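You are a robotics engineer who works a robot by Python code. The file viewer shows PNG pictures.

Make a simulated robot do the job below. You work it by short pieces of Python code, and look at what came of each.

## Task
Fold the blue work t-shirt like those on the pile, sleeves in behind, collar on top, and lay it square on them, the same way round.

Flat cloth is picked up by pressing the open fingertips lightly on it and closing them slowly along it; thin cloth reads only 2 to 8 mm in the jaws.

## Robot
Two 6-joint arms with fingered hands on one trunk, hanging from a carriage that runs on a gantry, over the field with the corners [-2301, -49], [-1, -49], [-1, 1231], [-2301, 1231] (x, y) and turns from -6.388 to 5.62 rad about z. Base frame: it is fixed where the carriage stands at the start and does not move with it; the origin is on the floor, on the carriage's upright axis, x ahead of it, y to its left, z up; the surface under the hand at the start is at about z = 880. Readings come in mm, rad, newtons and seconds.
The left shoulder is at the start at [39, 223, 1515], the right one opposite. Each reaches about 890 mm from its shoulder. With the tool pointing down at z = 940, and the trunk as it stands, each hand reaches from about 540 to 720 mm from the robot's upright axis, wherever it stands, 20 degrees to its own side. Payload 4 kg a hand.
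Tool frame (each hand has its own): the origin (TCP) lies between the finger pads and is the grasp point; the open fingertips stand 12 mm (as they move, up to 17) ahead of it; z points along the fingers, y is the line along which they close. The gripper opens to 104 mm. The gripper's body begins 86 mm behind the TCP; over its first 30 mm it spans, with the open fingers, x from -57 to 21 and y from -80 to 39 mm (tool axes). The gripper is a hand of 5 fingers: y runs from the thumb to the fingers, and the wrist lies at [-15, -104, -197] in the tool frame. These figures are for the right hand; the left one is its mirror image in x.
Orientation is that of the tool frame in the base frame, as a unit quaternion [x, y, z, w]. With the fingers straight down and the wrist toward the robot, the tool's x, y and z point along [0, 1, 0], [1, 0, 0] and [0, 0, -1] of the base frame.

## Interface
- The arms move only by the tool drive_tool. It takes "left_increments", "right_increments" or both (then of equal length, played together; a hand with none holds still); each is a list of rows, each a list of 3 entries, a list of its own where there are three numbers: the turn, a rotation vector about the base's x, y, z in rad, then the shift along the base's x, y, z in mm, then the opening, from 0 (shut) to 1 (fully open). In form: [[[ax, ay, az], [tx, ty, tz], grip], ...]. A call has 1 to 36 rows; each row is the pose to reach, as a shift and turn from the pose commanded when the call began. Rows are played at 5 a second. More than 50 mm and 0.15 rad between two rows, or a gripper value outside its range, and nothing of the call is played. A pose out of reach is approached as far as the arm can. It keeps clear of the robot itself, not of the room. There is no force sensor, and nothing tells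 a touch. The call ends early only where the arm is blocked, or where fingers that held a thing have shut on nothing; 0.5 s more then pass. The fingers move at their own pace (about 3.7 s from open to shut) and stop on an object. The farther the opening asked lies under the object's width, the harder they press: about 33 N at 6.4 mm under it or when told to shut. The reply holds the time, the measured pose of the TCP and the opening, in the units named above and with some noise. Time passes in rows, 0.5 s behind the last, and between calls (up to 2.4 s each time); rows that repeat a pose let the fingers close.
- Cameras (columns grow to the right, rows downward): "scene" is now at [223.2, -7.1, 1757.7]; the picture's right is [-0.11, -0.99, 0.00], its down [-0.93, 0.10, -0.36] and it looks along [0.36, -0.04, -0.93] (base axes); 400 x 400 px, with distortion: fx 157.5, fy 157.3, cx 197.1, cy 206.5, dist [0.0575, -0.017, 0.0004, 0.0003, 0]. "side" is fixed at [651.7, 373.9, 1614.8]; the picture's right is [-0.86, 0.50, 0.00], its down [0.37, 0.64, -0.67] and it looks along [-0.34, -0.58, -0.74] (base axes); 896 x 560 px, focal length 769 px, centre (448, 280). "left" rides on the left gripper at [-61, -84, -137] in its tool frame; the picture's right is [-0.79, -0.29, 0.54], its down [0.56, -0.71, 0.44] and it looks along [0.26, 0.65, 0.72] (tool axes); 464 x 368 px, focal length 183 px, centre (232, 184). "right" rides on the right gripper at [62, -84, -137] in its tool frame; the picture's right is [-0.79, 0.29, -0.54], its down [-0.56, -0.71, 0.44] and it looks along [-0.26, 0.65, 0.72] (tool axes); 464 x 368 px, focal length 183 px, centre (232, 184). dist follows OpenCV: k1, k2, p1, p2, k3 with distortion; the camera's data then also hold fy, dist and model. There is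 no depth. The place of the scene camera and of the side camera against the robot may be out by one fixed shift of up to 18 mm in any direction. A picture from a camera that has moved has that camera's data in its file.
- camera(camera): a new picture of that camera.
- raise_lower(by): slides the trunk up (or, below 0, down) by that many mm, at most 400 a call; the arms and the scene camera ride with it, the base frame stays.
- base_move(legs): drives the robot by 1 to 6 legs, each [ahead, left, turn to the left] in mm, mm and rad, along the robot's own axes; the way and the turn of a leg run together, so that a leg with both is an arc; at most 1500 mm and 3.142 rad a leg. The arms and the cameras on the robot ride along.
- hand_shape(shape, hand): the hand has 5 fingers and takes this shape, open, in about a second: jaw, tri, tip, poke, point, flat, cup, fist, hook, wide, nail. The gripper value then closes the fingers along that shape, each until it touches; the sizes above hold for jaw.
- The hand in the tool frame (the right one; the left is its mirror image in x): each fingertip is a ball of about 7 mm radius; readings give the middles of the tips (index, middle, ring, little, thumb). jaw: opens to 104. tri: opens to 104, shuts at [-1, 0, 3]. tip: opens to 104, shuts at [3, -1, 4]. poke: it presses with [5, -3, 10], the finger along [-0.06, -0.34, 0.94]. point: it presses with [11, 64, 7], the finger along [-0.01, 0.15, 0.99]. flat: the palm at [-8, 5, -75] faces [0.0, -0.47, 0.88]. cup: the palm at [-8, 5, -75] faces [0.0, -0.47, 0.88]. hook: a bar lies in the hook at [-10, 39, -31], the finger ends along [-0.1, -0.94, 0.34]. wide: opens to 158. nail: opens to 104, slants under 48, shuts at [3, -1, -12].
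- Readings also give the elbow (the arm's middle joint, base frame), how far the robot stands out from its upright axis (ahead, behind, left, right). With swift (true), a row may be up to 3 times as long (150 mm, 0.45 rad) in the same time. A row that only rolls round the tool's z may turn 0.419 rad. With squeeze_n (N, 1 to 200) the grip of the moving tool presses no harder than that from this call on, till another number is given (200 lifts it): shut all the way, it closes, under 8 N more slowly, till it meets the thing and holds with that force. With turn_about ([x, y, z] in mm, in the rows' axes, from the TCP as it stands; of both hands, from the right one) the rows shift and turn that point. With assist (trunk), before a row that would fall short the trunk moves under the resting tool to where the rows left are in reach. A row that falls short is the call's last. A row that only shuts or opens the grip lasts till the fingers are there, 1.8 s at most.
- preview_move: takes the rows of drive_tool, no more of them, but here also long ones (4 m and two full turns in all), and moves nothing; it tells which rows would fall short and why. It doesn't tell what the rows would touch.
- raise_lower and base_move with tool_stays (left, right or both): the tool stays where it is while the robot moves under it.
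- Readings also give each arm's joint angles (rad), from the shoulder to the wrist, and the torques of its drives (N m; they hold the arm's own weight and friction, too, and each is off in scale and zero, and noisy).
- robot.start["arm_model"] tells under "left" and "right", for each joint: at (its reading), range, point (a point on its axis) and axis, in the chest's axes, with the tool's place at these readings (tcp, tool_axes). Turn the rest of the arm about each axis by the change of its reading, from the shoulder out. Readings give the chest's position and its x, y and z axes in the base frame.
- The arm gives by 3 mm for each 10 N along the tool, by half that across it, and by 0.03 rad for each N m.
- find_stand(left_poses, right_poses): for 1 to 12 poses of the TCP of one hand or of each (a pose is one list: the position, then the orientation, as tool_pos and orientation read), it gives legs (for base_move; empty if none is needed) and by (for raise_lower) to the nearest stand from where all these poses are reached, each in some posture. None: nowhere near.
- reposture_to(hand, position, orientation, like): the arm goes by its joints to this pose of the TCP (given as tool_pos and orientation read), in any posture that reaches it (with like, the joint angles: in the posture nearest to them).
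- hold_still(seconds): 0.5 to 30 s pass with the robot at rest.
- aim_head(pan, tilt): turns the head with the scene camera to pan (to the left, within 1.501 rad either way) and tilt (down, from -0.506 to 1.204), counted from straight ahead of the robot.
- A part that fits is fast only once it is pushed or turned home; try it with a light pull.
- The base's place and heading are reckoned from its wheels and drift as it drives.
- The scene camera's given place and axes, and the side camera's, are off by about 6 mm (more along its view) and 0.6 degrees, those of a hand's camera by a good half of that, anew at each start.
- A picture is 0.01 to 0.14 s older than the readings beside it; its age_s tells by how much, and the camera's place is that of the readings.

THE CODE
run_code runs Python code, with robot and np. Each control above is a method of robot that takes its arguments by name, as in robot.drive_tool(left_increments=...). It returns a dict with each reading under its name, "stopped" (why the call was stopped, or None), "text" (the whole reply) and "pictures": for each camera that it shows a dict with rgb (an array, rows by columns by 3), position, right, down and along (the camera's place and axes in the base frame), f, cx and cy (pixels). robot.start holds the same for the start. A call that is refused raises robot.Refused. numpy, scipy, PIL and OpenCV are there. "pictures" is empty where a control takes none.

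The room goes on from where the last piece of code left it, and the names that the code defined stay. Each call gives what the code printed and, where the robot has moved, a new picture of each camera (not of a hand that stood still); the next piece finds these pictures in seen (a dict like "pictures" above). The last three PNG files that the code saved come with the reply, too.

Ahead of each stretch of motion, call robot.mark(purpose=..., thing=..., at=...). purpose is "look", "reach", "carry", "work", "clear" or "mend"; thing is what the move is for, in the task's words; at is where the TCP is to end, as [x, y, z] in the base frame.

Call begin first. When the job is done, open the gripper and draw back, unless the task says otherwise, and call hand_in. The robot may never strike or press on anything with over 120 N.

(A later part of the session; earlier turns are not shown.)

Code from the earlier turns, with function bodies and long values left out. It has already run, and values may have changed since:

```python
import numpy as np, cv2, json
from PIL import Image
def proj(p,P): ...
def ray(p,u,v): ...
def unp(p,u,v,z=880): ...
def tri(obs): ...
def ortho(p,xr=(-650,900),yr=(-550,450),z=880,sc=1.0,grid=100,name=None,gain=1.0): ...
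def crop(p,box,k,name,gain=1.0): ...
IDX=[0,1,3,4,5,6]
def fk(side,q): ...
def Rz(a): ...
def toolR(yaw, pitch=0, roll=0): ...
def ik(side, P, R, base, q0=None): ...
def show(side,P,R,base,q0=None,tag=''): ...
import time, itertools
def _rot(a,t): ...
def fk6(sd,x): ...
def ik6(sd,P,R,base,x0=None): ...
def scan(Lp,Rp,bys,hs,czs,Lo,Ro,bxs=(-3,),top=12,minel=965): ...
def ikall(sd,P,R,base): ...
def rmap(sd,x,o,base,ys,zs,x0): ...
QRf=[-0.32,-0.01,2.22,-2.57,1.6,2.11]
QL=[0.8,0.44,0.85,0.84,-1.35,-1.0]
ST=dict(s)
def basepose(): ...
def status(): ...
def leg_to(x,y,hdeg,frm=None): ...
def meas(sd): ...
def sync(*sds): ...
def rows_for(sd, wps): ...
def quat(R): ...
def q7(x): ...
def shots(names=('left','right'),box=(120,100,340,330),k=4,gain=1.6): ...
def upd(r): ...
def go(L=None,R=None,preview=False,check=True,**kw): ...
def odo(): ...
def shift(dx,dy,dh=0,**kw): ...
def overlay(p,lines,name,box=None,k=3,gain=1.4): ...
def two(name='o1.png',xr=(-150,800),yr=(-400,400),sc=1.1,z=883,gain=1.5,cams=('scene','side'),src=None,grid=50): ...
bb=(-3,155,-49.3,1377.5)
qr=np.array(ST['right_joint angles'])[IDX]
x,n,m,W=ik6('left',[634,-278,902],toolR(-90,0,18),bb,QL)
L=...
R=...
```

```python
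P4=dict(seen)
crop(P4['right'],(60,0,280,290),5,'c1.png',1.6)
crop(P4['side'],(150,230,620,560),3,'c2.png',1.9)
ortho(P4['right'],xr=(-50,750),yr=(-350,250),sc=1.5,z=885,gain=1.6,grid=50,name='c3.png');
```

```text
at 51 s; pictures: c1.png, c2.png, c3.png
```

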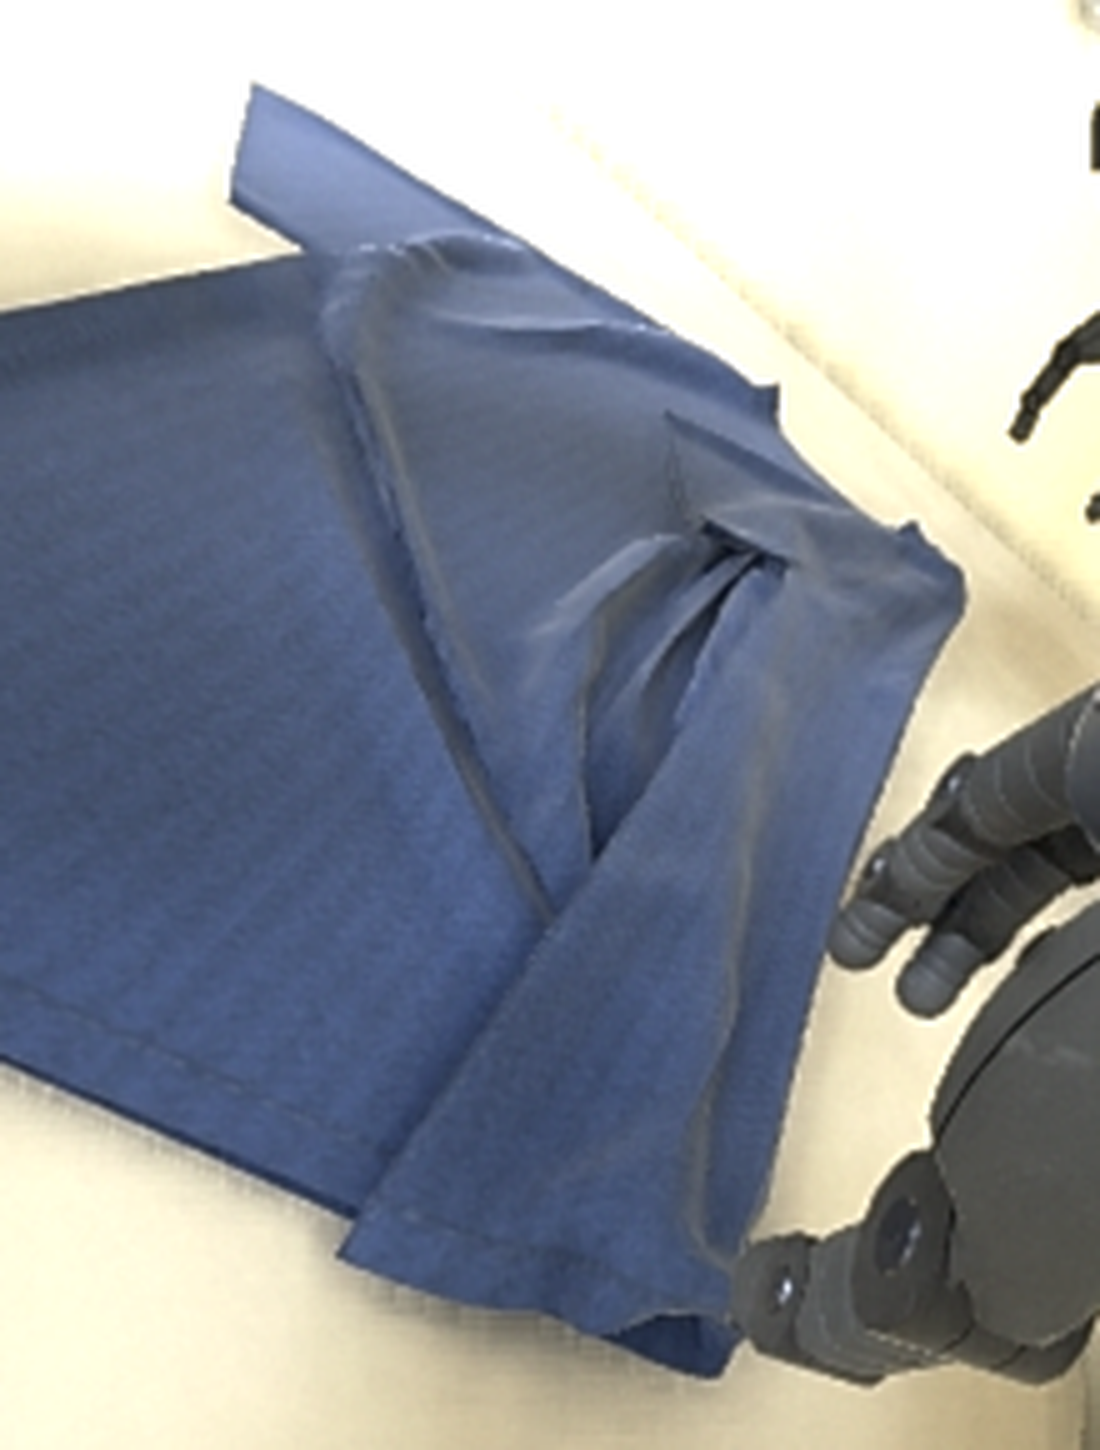

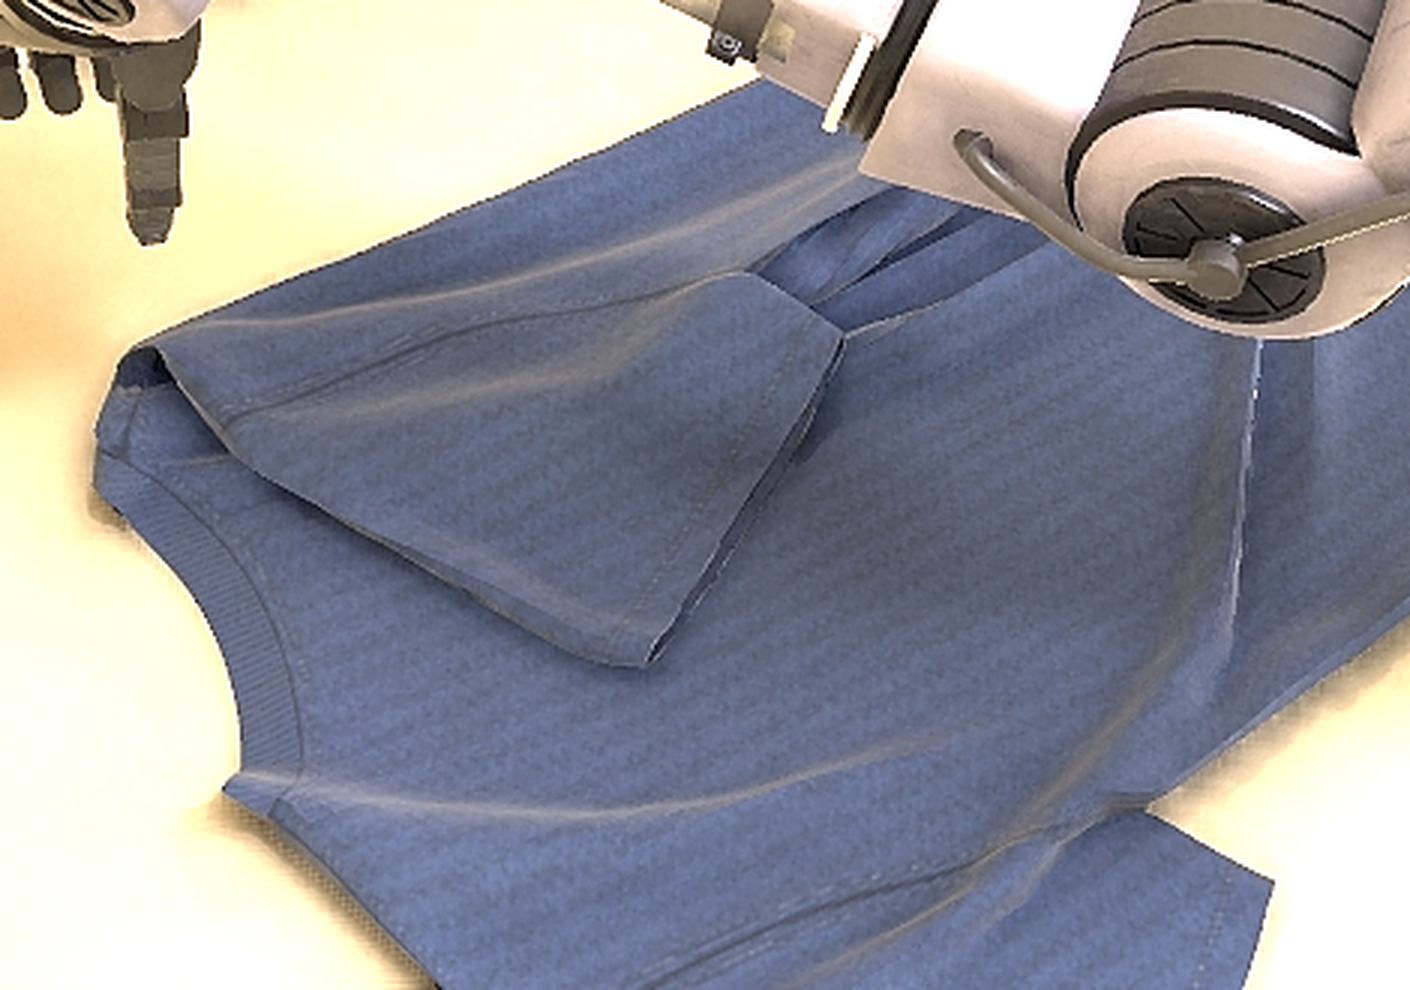

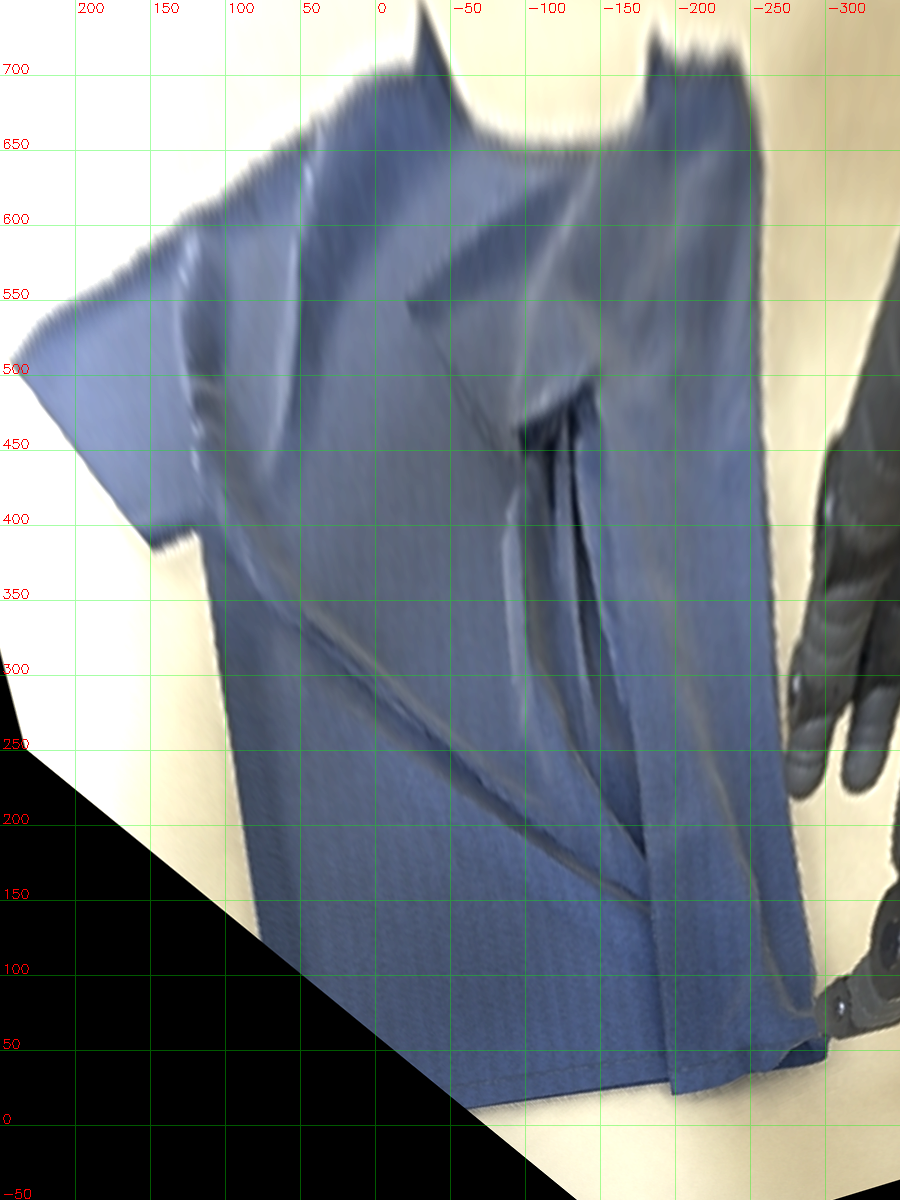

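```python
def pathcheck(sd,poses,base,x0):
    x=np.array(x0,float);mg=9;el=9999;xs=[];miny=999
    for P,o in poses:
        x,n,m,W=ik6(sd,P,toolR(*o),base,x)
        lim=-0.15-0.25*np.clip((x[0]-0.2)/0.6,0,1)   # upper arm against the trunk
        m=min(m,(x[1]-lim)*2);mg=min(mg,m);el=min(el,W[2:4,2].min());xs.append(x.round(2));miny=min(miny,W[2:,1].min())
        if mg<-0.2:break
    return mg,el,xs,miny
QRu=[0.1,0.1,1.8,0.2,-1.0,0]
Rp=[([38,28,892],(-70,0,0)),([35,98,905],(-70,0,0)),([45,35,970],(-70,-10,0)),([55,-35,905],(-70,-25,0))]
Lp=[([495,195,892],(-57,0,0)),([490,265,905],(-57,0,0)),([505,70,1060],(-57,-5,0)),([520,-115,910],(-57,-20,0))]
out=[]
for base in itertools.product((-3,-60,-120),range(350,601,50),range(-70,-29,10),(1350,1400,1450)):
    a=pathcheck('right',Rp,base,QRu)
    if a[0]<0.02 or a[1]<990: continue
    b=pathcheck('left',Lp,base,QL)
    if b[0]>0.02: out.append((round(min(a[0],b[0]),2),base,round(a[0],2),round(b[0],2),a[2],b[2]))
out.sort(key=lambda a:-a[0])
for o in out[:8]: print(o[:4])
if out:
    print(np.array(out[0][4]));print(np.array(out[0][5]))
```

```text
at 51 s; pictures: none, as the robot has not moved
```

```python
def mkR(yw,pe,re=0): return [([38,28,892],(yw,0,0)),([35,98,905],(yw,0,0)),([45,35,970],(yw,pe/2,re/2)),([55,-35,905],(yw,pe,re))]
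def mkL(yw,pe,re=0): return [([495,195,892],(yw,0,0)),([490,265,905],(yw,0,0)),([505,70,1060],(yw,0,re/2)),([520,-115,910],(yw,pe,re))]
out=[]
for base in itertools.product((-3,-80,-160),range(300,551,50),range(-65,-24,10),(1350,1400,1450)):
    ra={}
    for yw,pe,re,x0 in ((-70,0,0,QRu),(-45,0,0,QRu),(-45,-15,15,QRu),(-20,0,15,QRu),(0,0,20,QRf)):
        a=pathcheck('right',mkR(yw,pe,re),base,x0)
        if a[0]>0.02 and a[1]>985: ra[(yw,pe,re)]=round(float(a[0]),2)
    if not ra: continue
    la={}
    for yw,pe,re in ((-57,0,0),(-57,-15,0),(-75,0,0),(-57,0,20)):
        b=pathcheck('left',mkL(yw,pe,re),base,QL)
        if b[0]>0.02: la[(yw,pe,re)]=round(float(b[0]),2)
    if la: out.append((min(max(ra.values()),max(la.values())),base,ra,la))
out.sort(key=lambda a:-a[0])
for o in out[:15]: print(o)
```

```text
(0.36, (-3, 400, -65, 1400), {(0, 0, 20): 0.36}, {(-57, 0, 0): 0.35, (-75, 0, 0): 0.41, (-57, 0, 20): 0.26})
(0.32, (-3, 300, -55, 1450), {(0, 0, 20): 0.36}, {(-57, 0, 0): 0.26, (-57, -15, 0): 0.27, (-75, 0, 0): 0.32, (-57, 0, 20): 0.09})
(0.32, (-3, 350, -65, 1400), {(0, 0, 20): 0.32}, {(-57, 0, 0): 0.33, (-57, -15, 0): 0.33, (-75, 0, 0): 0.29, (-57, 0, 20): 0.28})
(0.31, (-3, 350, -65, 1450), {(0, 0, 20): 0.31}, {(-57, 0, 0): 0.39, (-57, -15, 0): 0.33, (-75, 0, 0): 0.42, (-57, 0, 20): 0.29})
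(0.28, (-3, 300, -55, 1400), {(0, 0, 20): 0.28}, {(-57, 0, 0): 0.22, (-57, -15, 0): 0.26, (-75, 0, 0): 0.31})
(0.28, (-3, 350, -55, 1450), {(0, 0, 20): 0.42}, {(-57, 0, 0): 0.22, (-75, 0, 0): 0.28})
(0.28, (-3, 400, -65, 1450), {(0, 0, 20): 0.4}, {(-57, 0, 0): 0.28, (-75, 0, 0): 0.28})
(0.27, (-3, 350, -55, 1400), {(0, 0, 20): 0.35}, {(-57, 0, 0): 0.21, (-57, -15, 0): 0.1, (-75, 0, 0): 0.27})
(0.27, (-3, 450, -65, 1350), {(0, 0, 20): 0.27}, {(-57, 0, 0): 0.29, (-75, 0, 0): 0.28, (-57, 0, 20): 0.04})
(0.25, (-3, 400, -65, 1350), {(0, 0, 20): 0.25}, {(-57, 0, 0): 0.23, (-57, -15, 0): 0.23, (-75, 0, 0): 0.27, (-57, 0, 20): 0.24})
(0.23, (-3, 400, -55, 1350), {(0, 0, 20): 0.29}, {(-57, 0, 0): 0.18, (-75, 0, 0): 0.23})
(0.19, (-3, 350, -55, 1350), {(0, 0, 20): 0.19}, {(-57, 0, 0): 0.2, (-57, -15, 0): 0.21, (-75, 0, 0): 0.18, (-57, 0, 20): 0.07})
(0.17, (-3, 300, -45, 1450), {(0, 0, 20): 0.35}, {(-75, 0, 0): 0.17})
(0.15, (-3, 300, -45, 1400), {(0, 0, 20): 0.22}, {(-75, 0, 0): 0.15})
(0.12, (-3, 300, -65, 1450), {(0, 0, 20): 0.12}, {(-57, 0, 0): 0.29, (-57, -15, 0): 0.29, (-75, 0, 0): 0.24, (-57, 0, 20): 0.27})
at 51 s; pictures: none, as the robot has not moved
```

```python
robot.mark(purpose='reach',thing='blue work t-shirt',at=[495,195,940])
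b=odo();shift(-1,375-b[1],-62-b[2]);upd(robot.raise_lower(by=40));sync();status()
src=two()
```

```text
left [521.4, -148.7, 1050.0] open 56.7 q [ 0.813 -0.026  1.056  0.278 -1.272 -0.754] elbow [329.0, 205.0, 1202.0] tq [21.25 -1.27  9.43 -0.53  0.66  0.03]
right [-51.8, -32.9, 1049.2] open 56.3 q [-0.351  0.981  2.087 -1.74   0.85   2.416] elbow [-453.0, 134.0, 1227.0] tq [ 6.81 14.04  4.14  1.65 -0.68 -0.01]
base [-6.3, 373.4, -1.077] chest [-6.3, 377.0, 1416.8] t 53.7
at 54 s; pictures: scene, right, left, side, o1.png
```

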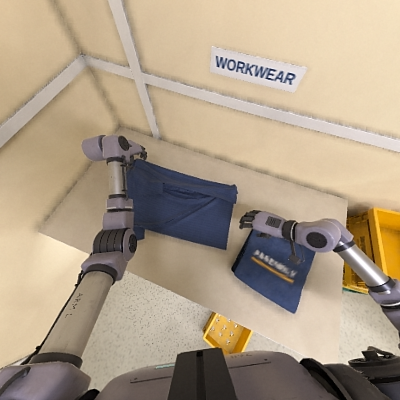

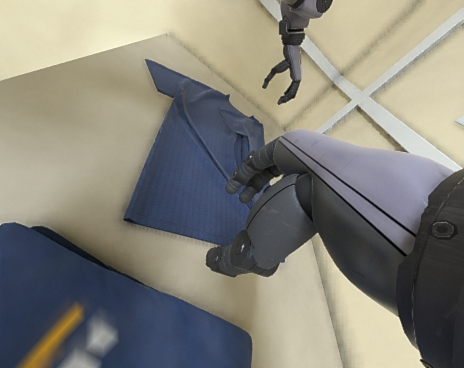

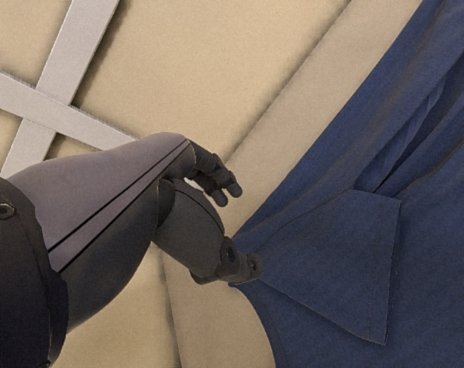

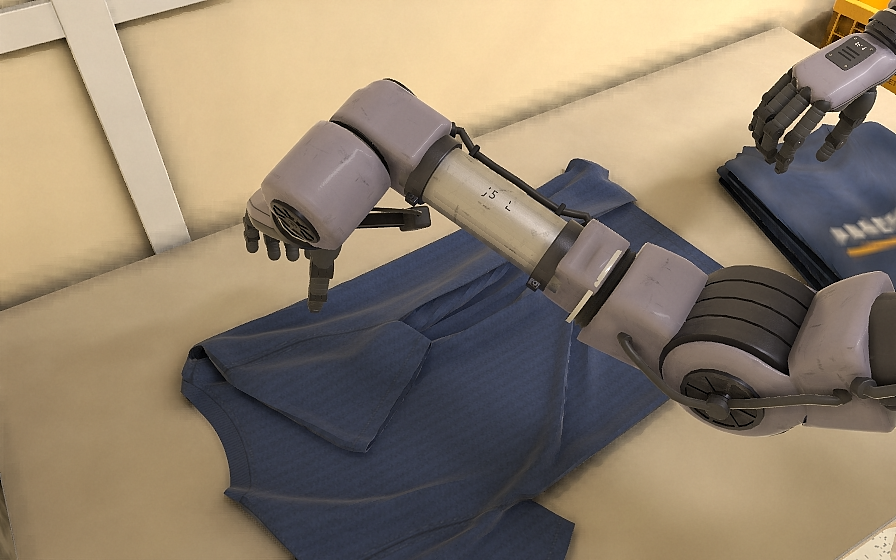

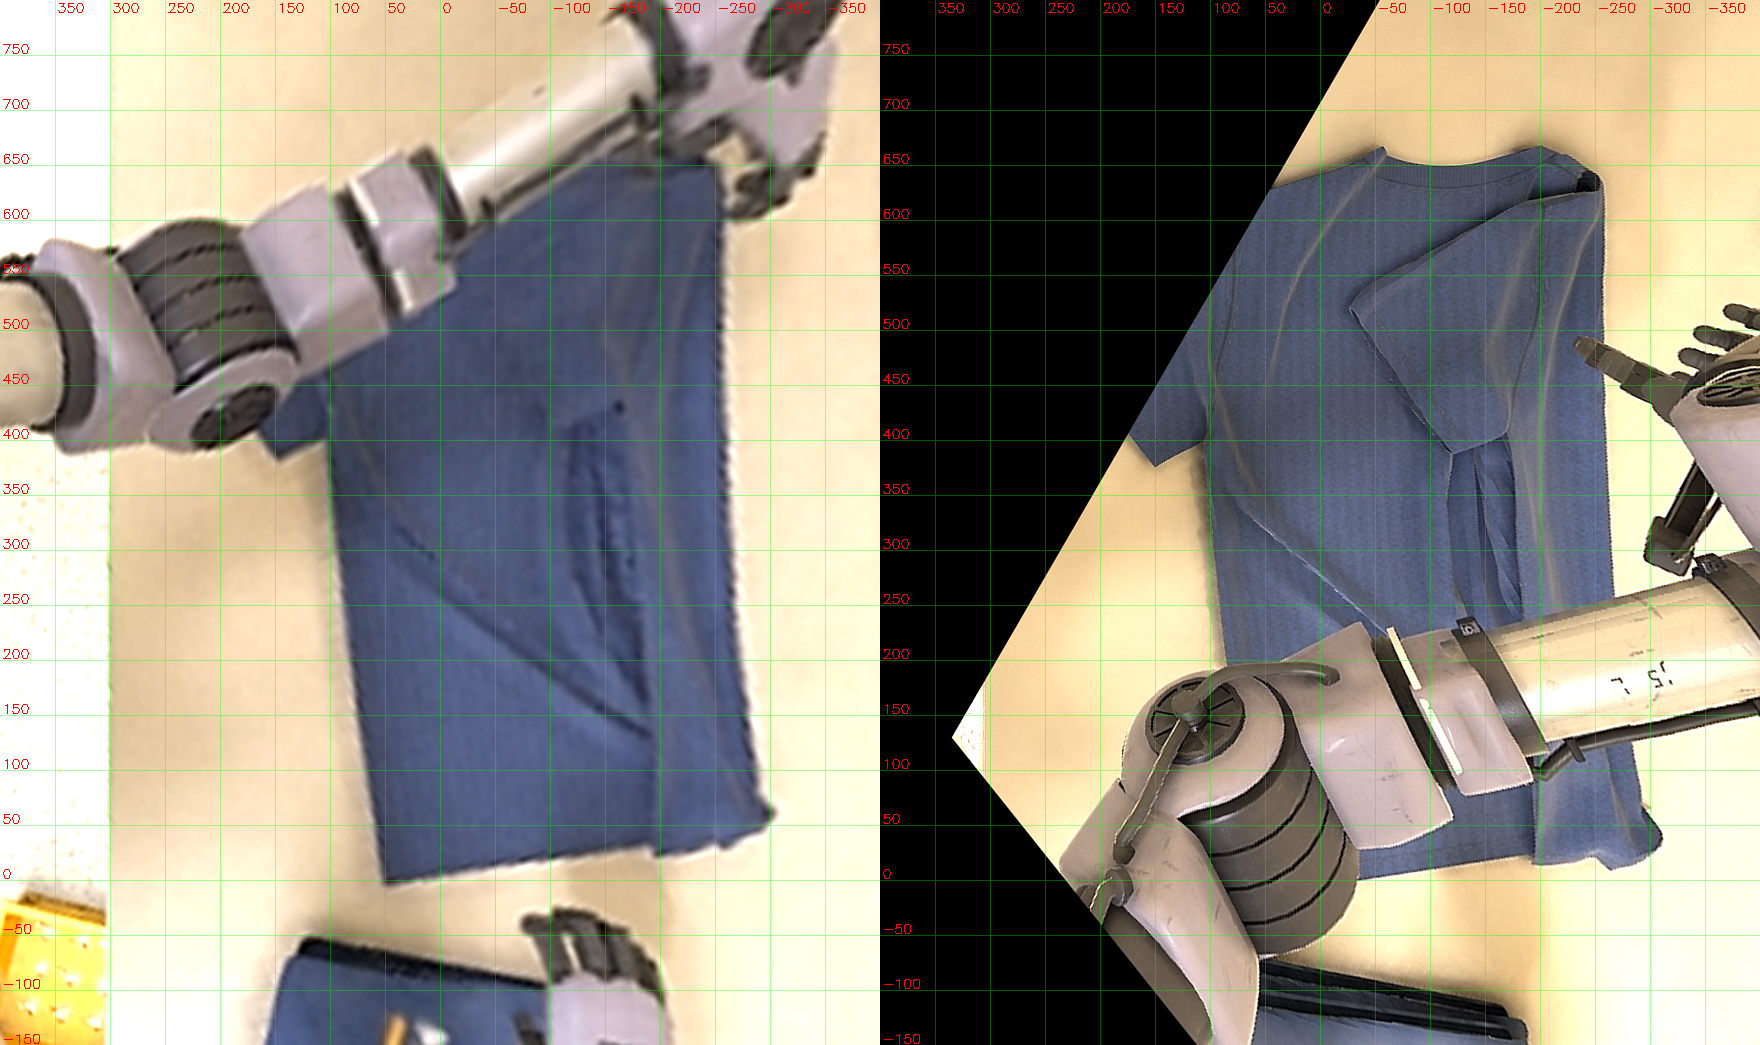

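```python
P5=dict(seen)
print('hem corner',unp(P5['right'],124,219,882),'tip',unp(P5['right'],145,59.5,882),'low',unp(P5['right'],158,91,882))
robot.mark(purpose='reach',thing='blue work t-shirt',at=[495,195,935])
L=[(6,[505,70,1010],toolR(-75,0,3),0.5),(11,[495,195,935],toolR(-60,1.3),0.45)]
R=[(6,[5,10,1000],toolR(-2,5),0.5),(11,[25,28,935],toolR(0,1.5),0.45)]
go(L,R);status()
PP={k:robot.camera(camera=k)['pictures'][k] for k in ('left','right')}
a=ortho(PP['left'],xr=(330,680),yr=(0,330),sc=2.4,grid=50,gain=1.4,z=882);b=ortho(PP['right'],xr=(-100,250),yr=(-180,150),sc=2.4,grid=50,gain=1.3,z=882)
Image.fromarray(np.hstack([a,b])).save('o2.png')
```

```text
hem corner [ -1.7  50.  882. ] tip [511.6 242.8 882. ] low [389.9 151.4 882. ]
left cmd [495. 195. 935.] meas-cmd [ 0.5 -0.1  0.4] rot err [-0.001 -0.005  0.   ] open 46.4
right cmd [ 25.  28. 935.] meas-cmd [ 0.  -0.   0.5] rot err [0.001 0.002 0.   ] open 47.3
left [495.5, 194.9, 935.4] open 46.4 q [-0.309  0.375  2.061  0.211 -1.063  0.234] elbow [288.0, 567.0, 1103.0] tq [ 3.67  4.23  8.22 -1.16  0.72 -0.02]
right [25.0, 28.0, 935.5] open 47.3 q [-0.26   0.281  1.963 -2.309  1.312  2.131] elbow [-294.0, 240.0, 1090.0] tq [ 6.25  4.39  5.52  1.83 -0.27 -0.01]
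base [-6.3, 373.3, -1.077] chest [-6.1, 376.9, 1416.9] t 56.5
at 57 s; pictures: scene, right, left, side, o2.png
```

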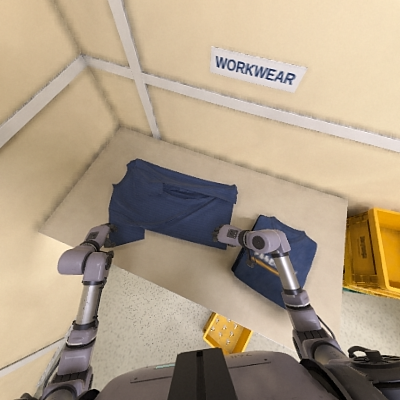

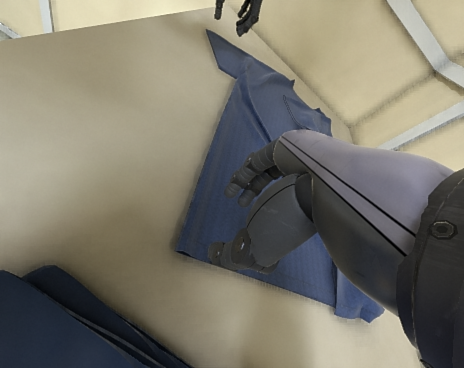

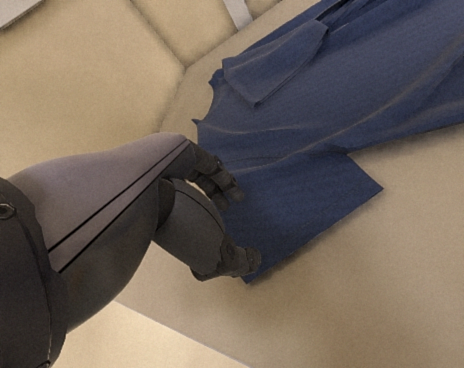

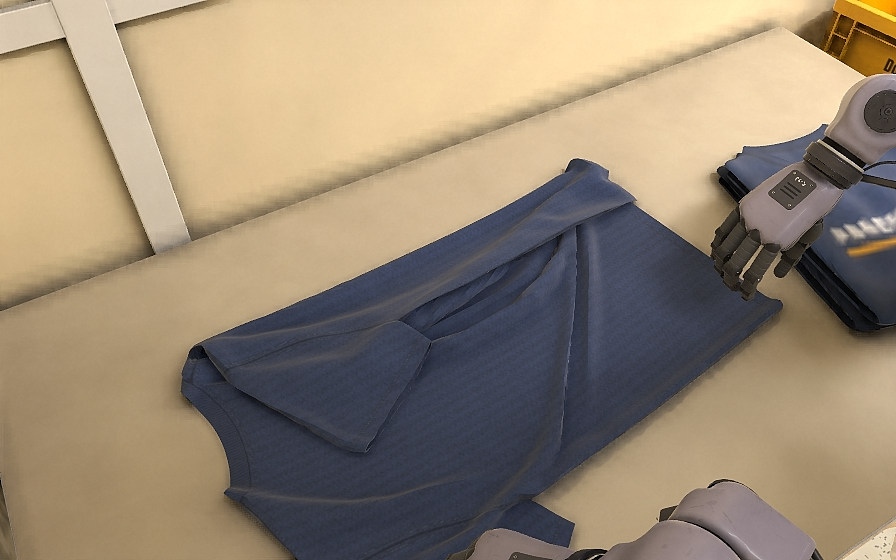

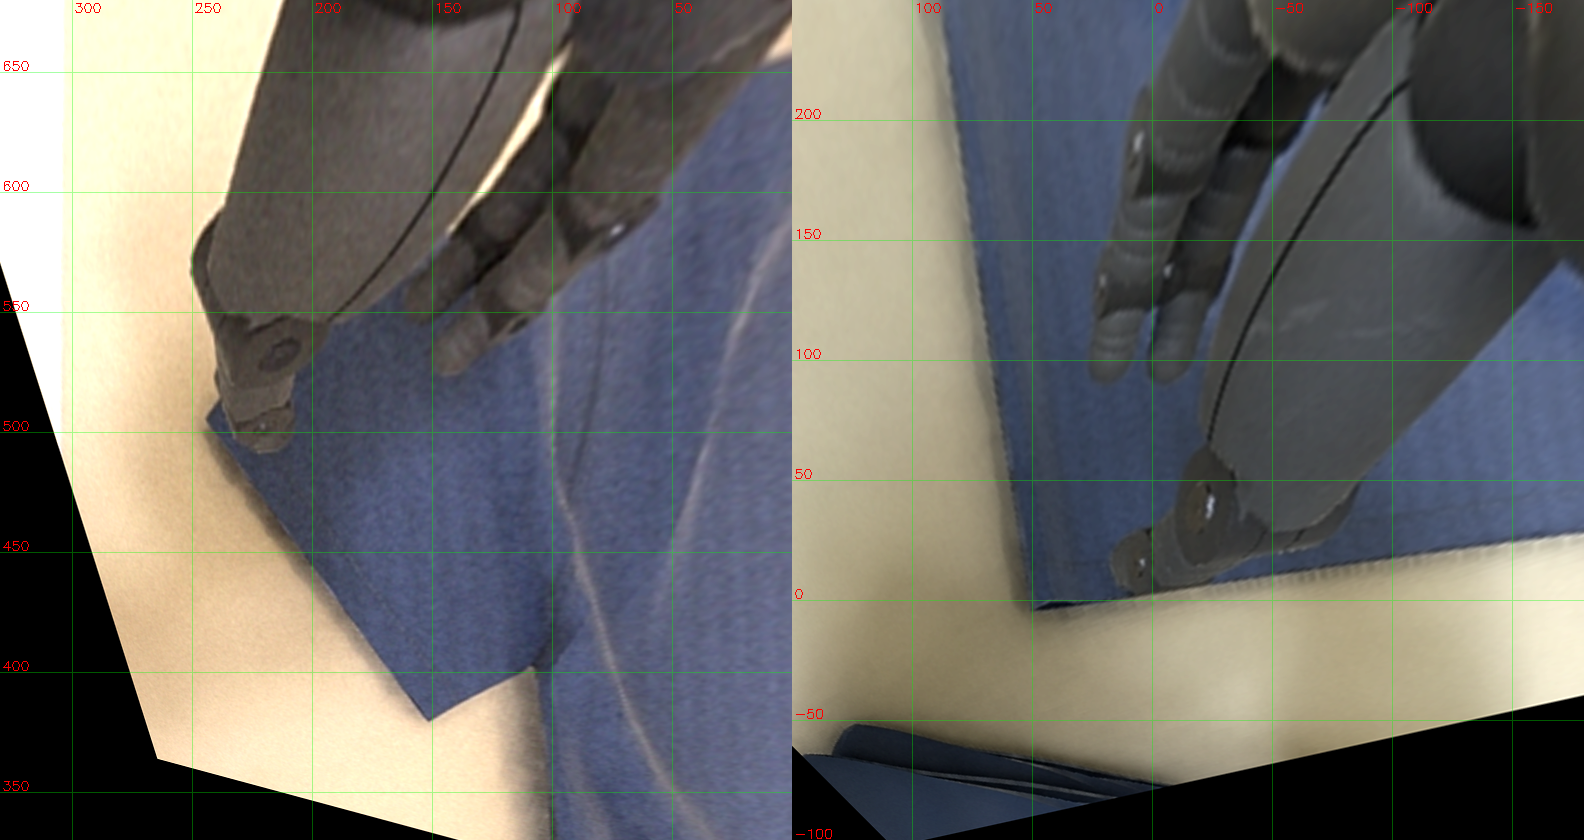

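```python
robot.mark(purpose='reach',thing='blue work t-shirt',at=[489,191,890])
L=[(3,[489,191,900],toolR(-57,1.3),0.45),(6,[489,191,889.5],None,0.45),(7,[489,191,889.5],None,0.45),(17,[489,191,890],None,0.0),(21,[489,191,890],None,0.0)]
R=[(3,[32,30,900],toolR(2,1.5),0.45),(6,[32,30,889.5],None,0.45),(7,[32,30,889.5],None,0.45),(17,[34,30,890],None,0.0),(21,[34,30,890],None,0.0)]
go(L,R);status();print(ST['left_fingertips'],ST['right_fingertips'])
shots(box=(100,100,380,368),k=3)
```

```text
left cmd [489. 191. 890.] meas-cmd [ 0.8 -1.5  3. ] rot err [-0.007 -0.006  0.002] open 5.9
right cmd [ 34.  30. 890.] meas-cmd [ 2.  -0.5  3.5] rot err [-0.006 -0.005 -0.004] open 0.0
left [489.8, 189.5, 893.0] open 5.9 q [-0.293  0.264  1.932  0.117 -0.963  0.215] elbow [256.0, 549.0, 1090.0] tq [ 0.12  3.14  6.11 -0.87 -0.18 -0.15]
right [36.0, 29.5, 893.5] open 0.0 q [-0.26   0.209  1.829 -2.33   1.246  1.977] elbow [-274.0, 253.0, 1084.0] tq [ 2.53  5.41  3.01  0.05 -0.03 -0.16]
base [-6.3, 373.4, -1.077] chest [-5.7, 376.6, 1416.9] t 62.8
[[-7.5, 14.4, 3.3], [10.0, 12.2, 3.1], [25.4, 6.2, 1.3], [44.9, 7.8, -12.0], [-0.6, -0.6, -0.8]] [[6.3, 6.4, 4.9], [-9.8, 2.8, 4.7], [-26.2, -0.5, 0.3], [-43.2, 1.3, -11.7], [-1.1, -1.6, 3.1]]
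at 63 s; pictures: scene, right, left, side, hands.png
```

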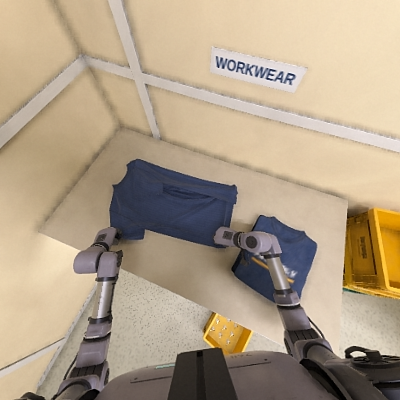

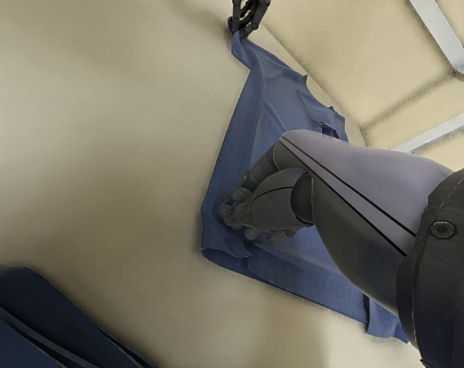

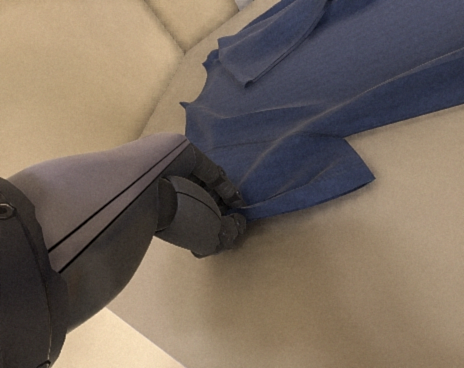

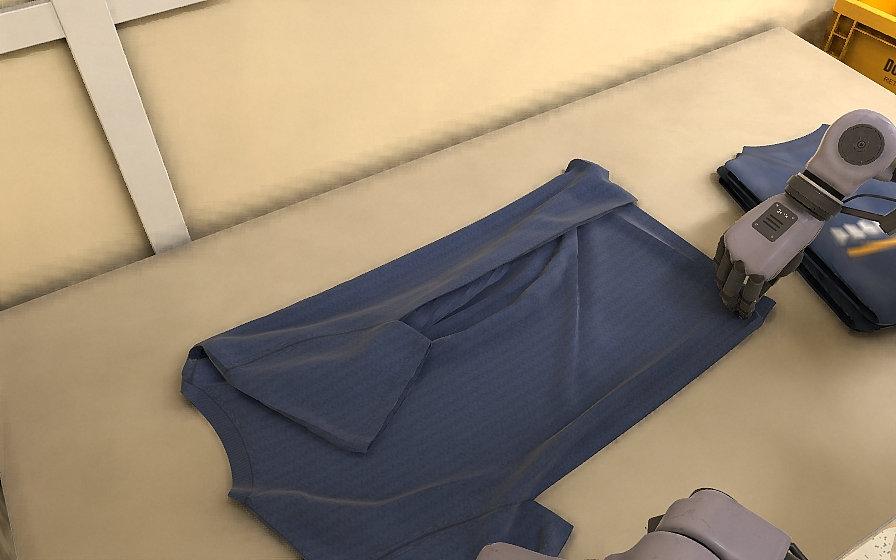

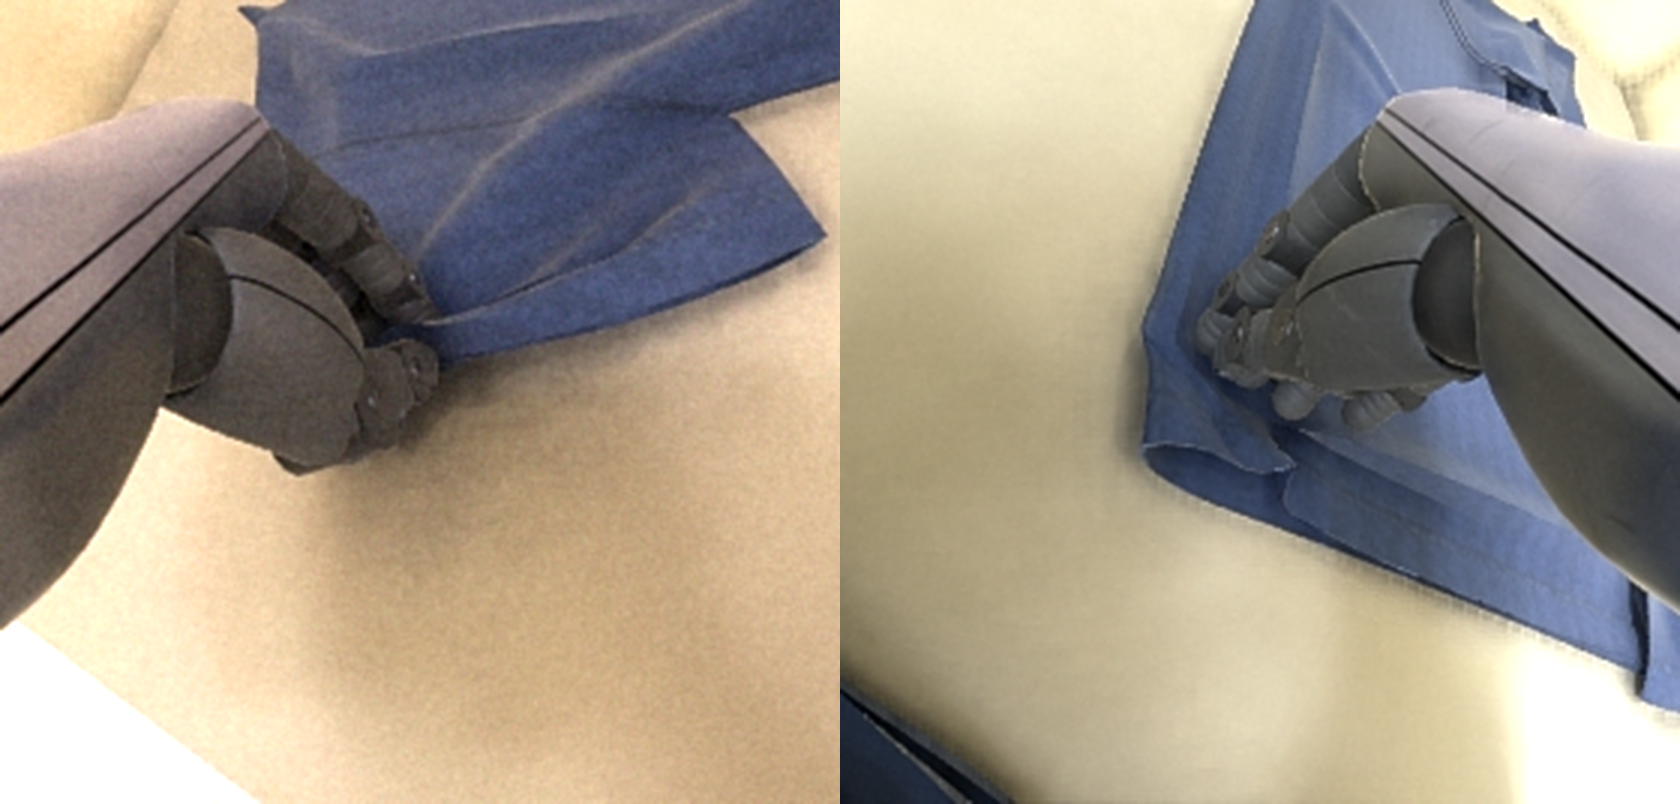

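```python
robot.mark(purpose='mend',thing='blue work t-shirt',at=[28,28,918])
go(None,[(2,[34,30,908],None,0.05),(10,[28,28,920],toolR(4,1.7),0.54),(12,[28,28,920],None,0.54)]);status();print(ST['right_fingertips'])
p=robot.camera(camera='right')['pictures']['right']
ortho(p,xr=(-100,200),yr=(-180,150),sc=3,grid=25,gain=1.3,z=882,name='o2.png');
```

```text
right cmd [ 28.  28. 920.] meas-cmd [ 0.5 -0.8  0.8] rot err [-0.001 -0.002 -0.001] open 49.1
left [489.7, 189.5, 893.0] open 5.8 q [-0.293  0.264  1.932  0.117 -0.963  0.216] elbow [257.0, 549.0, 1090.0] tq [ 0.62  2.74  6.44 -0.74 -0.23 -0.15]
right [28.5, 27.2, 920.8] open 49.1 q [-0.244  0.258  1.895 -2.288  1.319  2.019] elbow [-286.0, 240.0, 1087.0] tq [ 5.96  3.72  5.54  1.89 -0.29 -0.05]
base [-6.3, 373.4, -1.077] chest [-5.9, 376.7, 1416.9] t 66.5
[[8.9, 32.8, 4.1], [-10.9, 32.9, 3.2], [-28.7, 34.1, 1.0], [-50.1, 33.4, -11.8], [0.2, -33.9, 3.2]]
at 67 s; pictures: scene, right, side, o2.png
```

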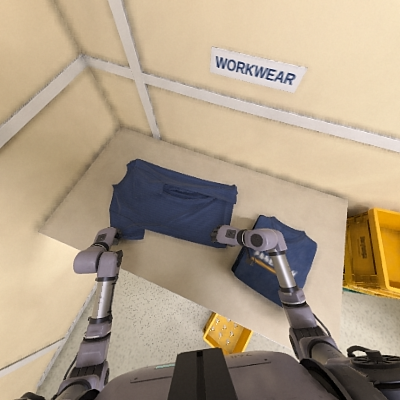

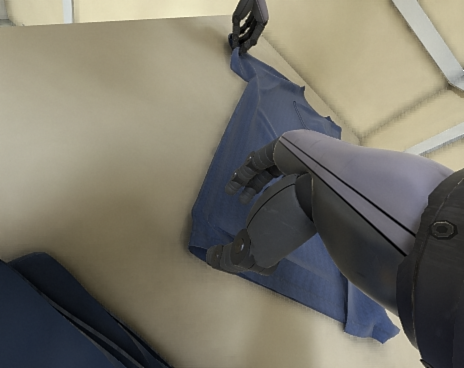

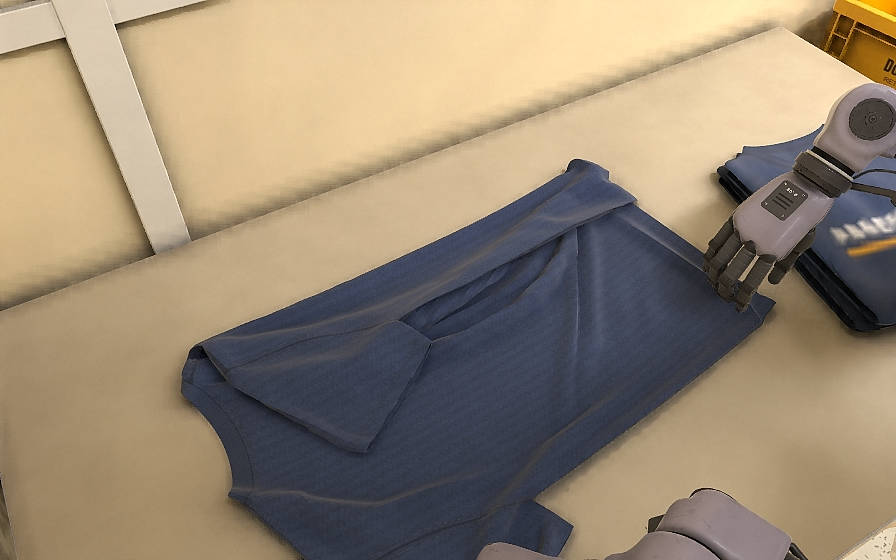

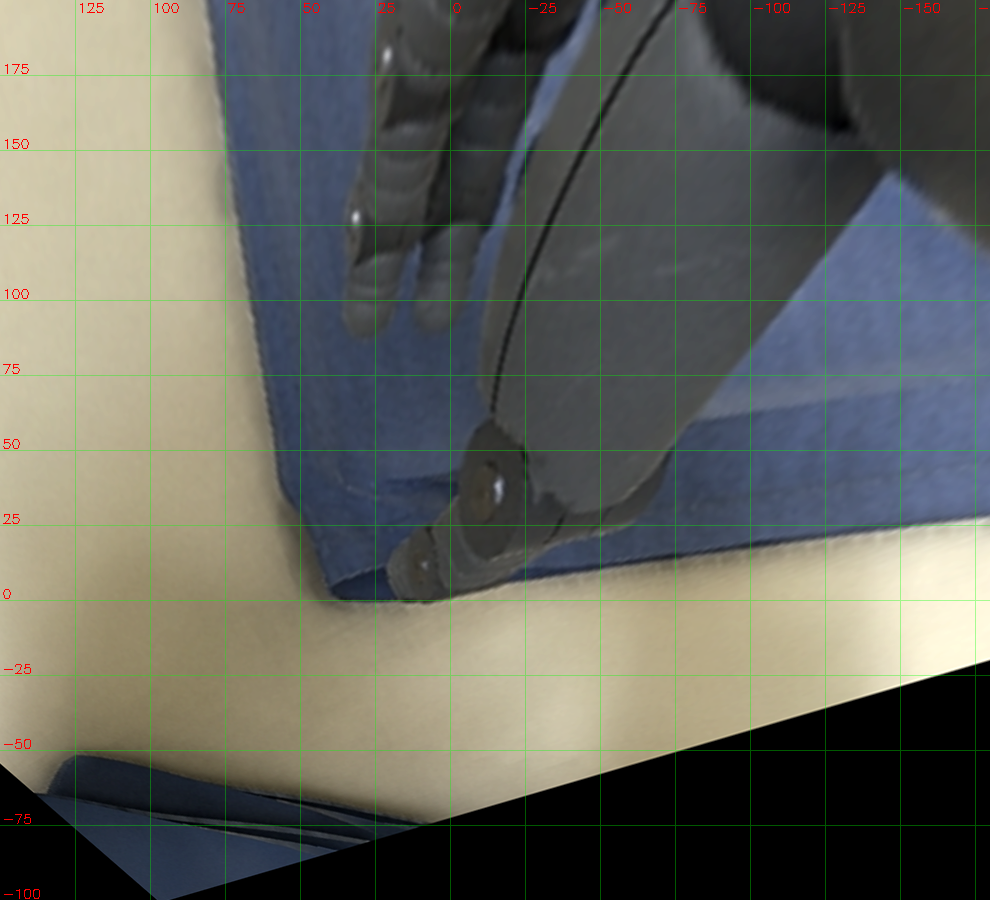

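```python
robot.mark(purpose='mend',thing='blue work t-shirt',at=[38,24,889])
go(None,[(2,[30,23,900],toolR(5,1.5),0.56),(5,[30,23,889],None,0.56),(6,[30,23,889],None,0.56),(12,[35,23.5,889],toolR(5,3),0.27),(17,[38,24,889],toolR(5,6),0.0),(21,[38,24,889],None,0.0)])
status();print(ST['right_fingertips'])
shots(box=(100,100,380,368),k=3)
```

```text
right cmd [ 38.  24. 889.] meas-cmd [ 1.1 -1.1  2.3] rot err [-0.006 -0.005 -0.004] open 9.7
left [490.0, 189.6, 893.0] open 5.8 q [-0.293  0.264  1.932  0.117 -0.963  0.216] elbow [257.0, 549.0, 1090.0] tq [-0.17  2.53  6.31 -0.59 -0.18 -0.04]
right [39.1, 22.9, 891.3] open 9.7 q [-0.243  0.23   1.754 -2.201  1.216  1.862] elbow [-277.0, 244.0, 1084.0] tq [ 3.08  4.53  3.69  0.85  0.14 -0.1 ]
base [-6.3, 373.4, -1.077] chest [-5.8, 376.6, 1416.9] t 71.3
[[7.2, 13.6, 3.2], [-9.7, 14.3, 2.8], [-27.2, 9.2, 1.1], [-44.2, 8.6, -12.1], [1.0, 0.4, -0.9]]
at 71 s; pictures: scene, right, side, hands.png
```

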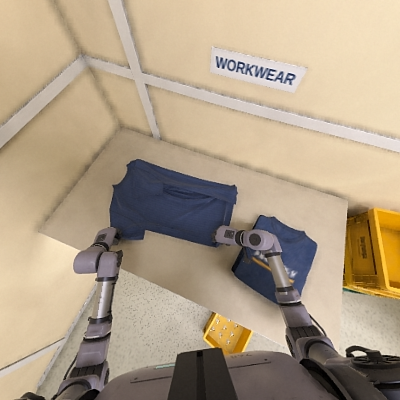

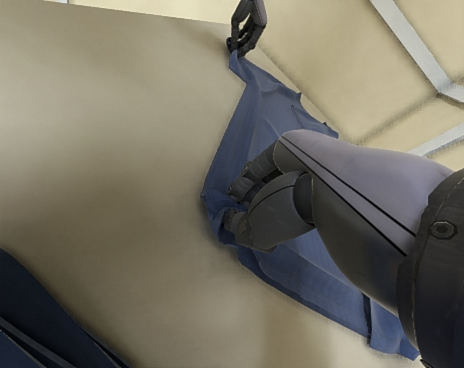

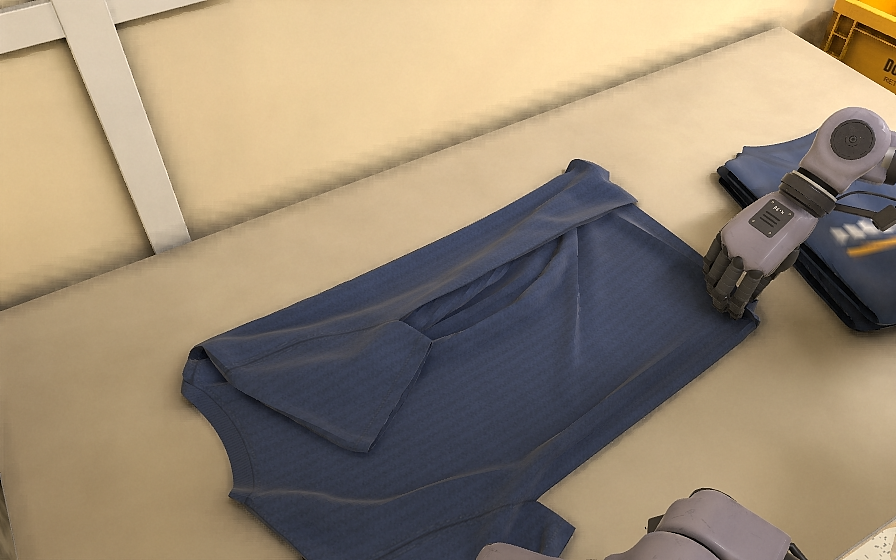

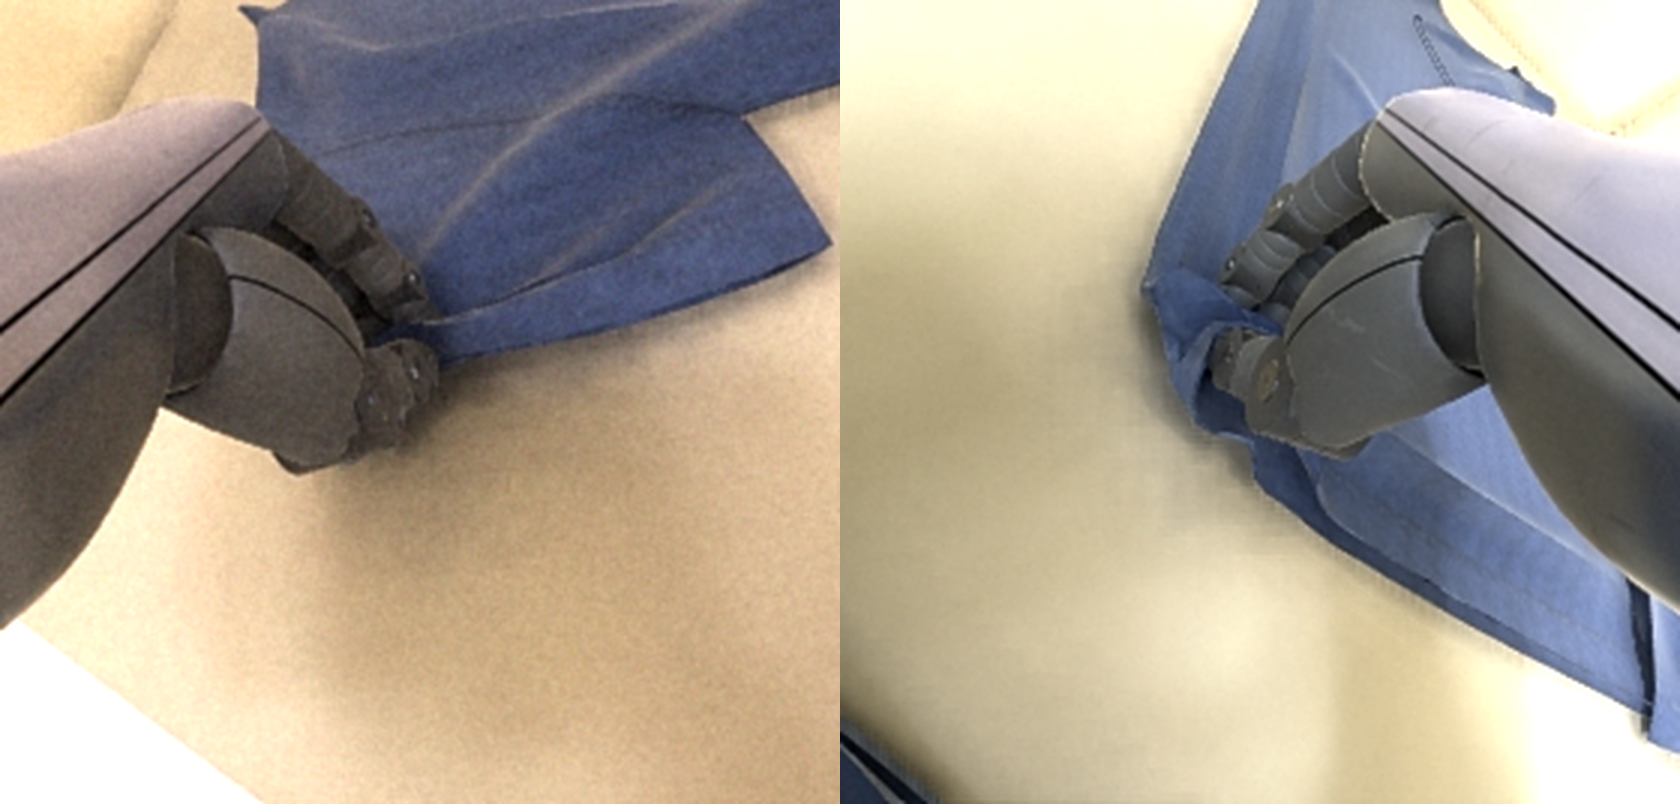

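```python
robot.mark(purpose='work',thing='blue work t-shirt',at=[484,270,905])
L=[(2,[489,194,901],None,0.0),(10,[484,270,905],None,0.0)]
R=[(2,[38,27,901],None,0.0),(10,[31,100,905],None,0.0)]
go(L,R);status()
src=two()
```

```text
left cmd [484. 270. 905.] meas-cmd [-0.5 -0.7  0.2] rot err [-0.001 -0.004  0.002] open 5.6
right cmd [ 31. 100. 905.] meas-cmd [ 0.  -0.9  0.8] rot err [-0.003 -0.002 -0.004] open 6.8
left [483.5, 269.3, 905.2] open 5.6 q [-0.571  0.496  2.077  0.145 -0.829  0.438] elbow [288.0, 646.0, 1146.0] tq [-0.4   6.1   7.87 -1.22  0.4  -0.04]
right [31.0, 99.1, 905.8] open 6.8 q [-0.449  0.171  1.967 -2.281  1.206  1.888] elbow [-292.0, 314.0, 1098.0] tq [ 1.39  2.27  5.37  1.83 -0.04 -0.03]
base [-6.3, 373.4, -1.077] chest [-6.3, 376.6, 1416.9] t 73.8
at 74 s; pictures: scene, right, left, side, o1.png
```

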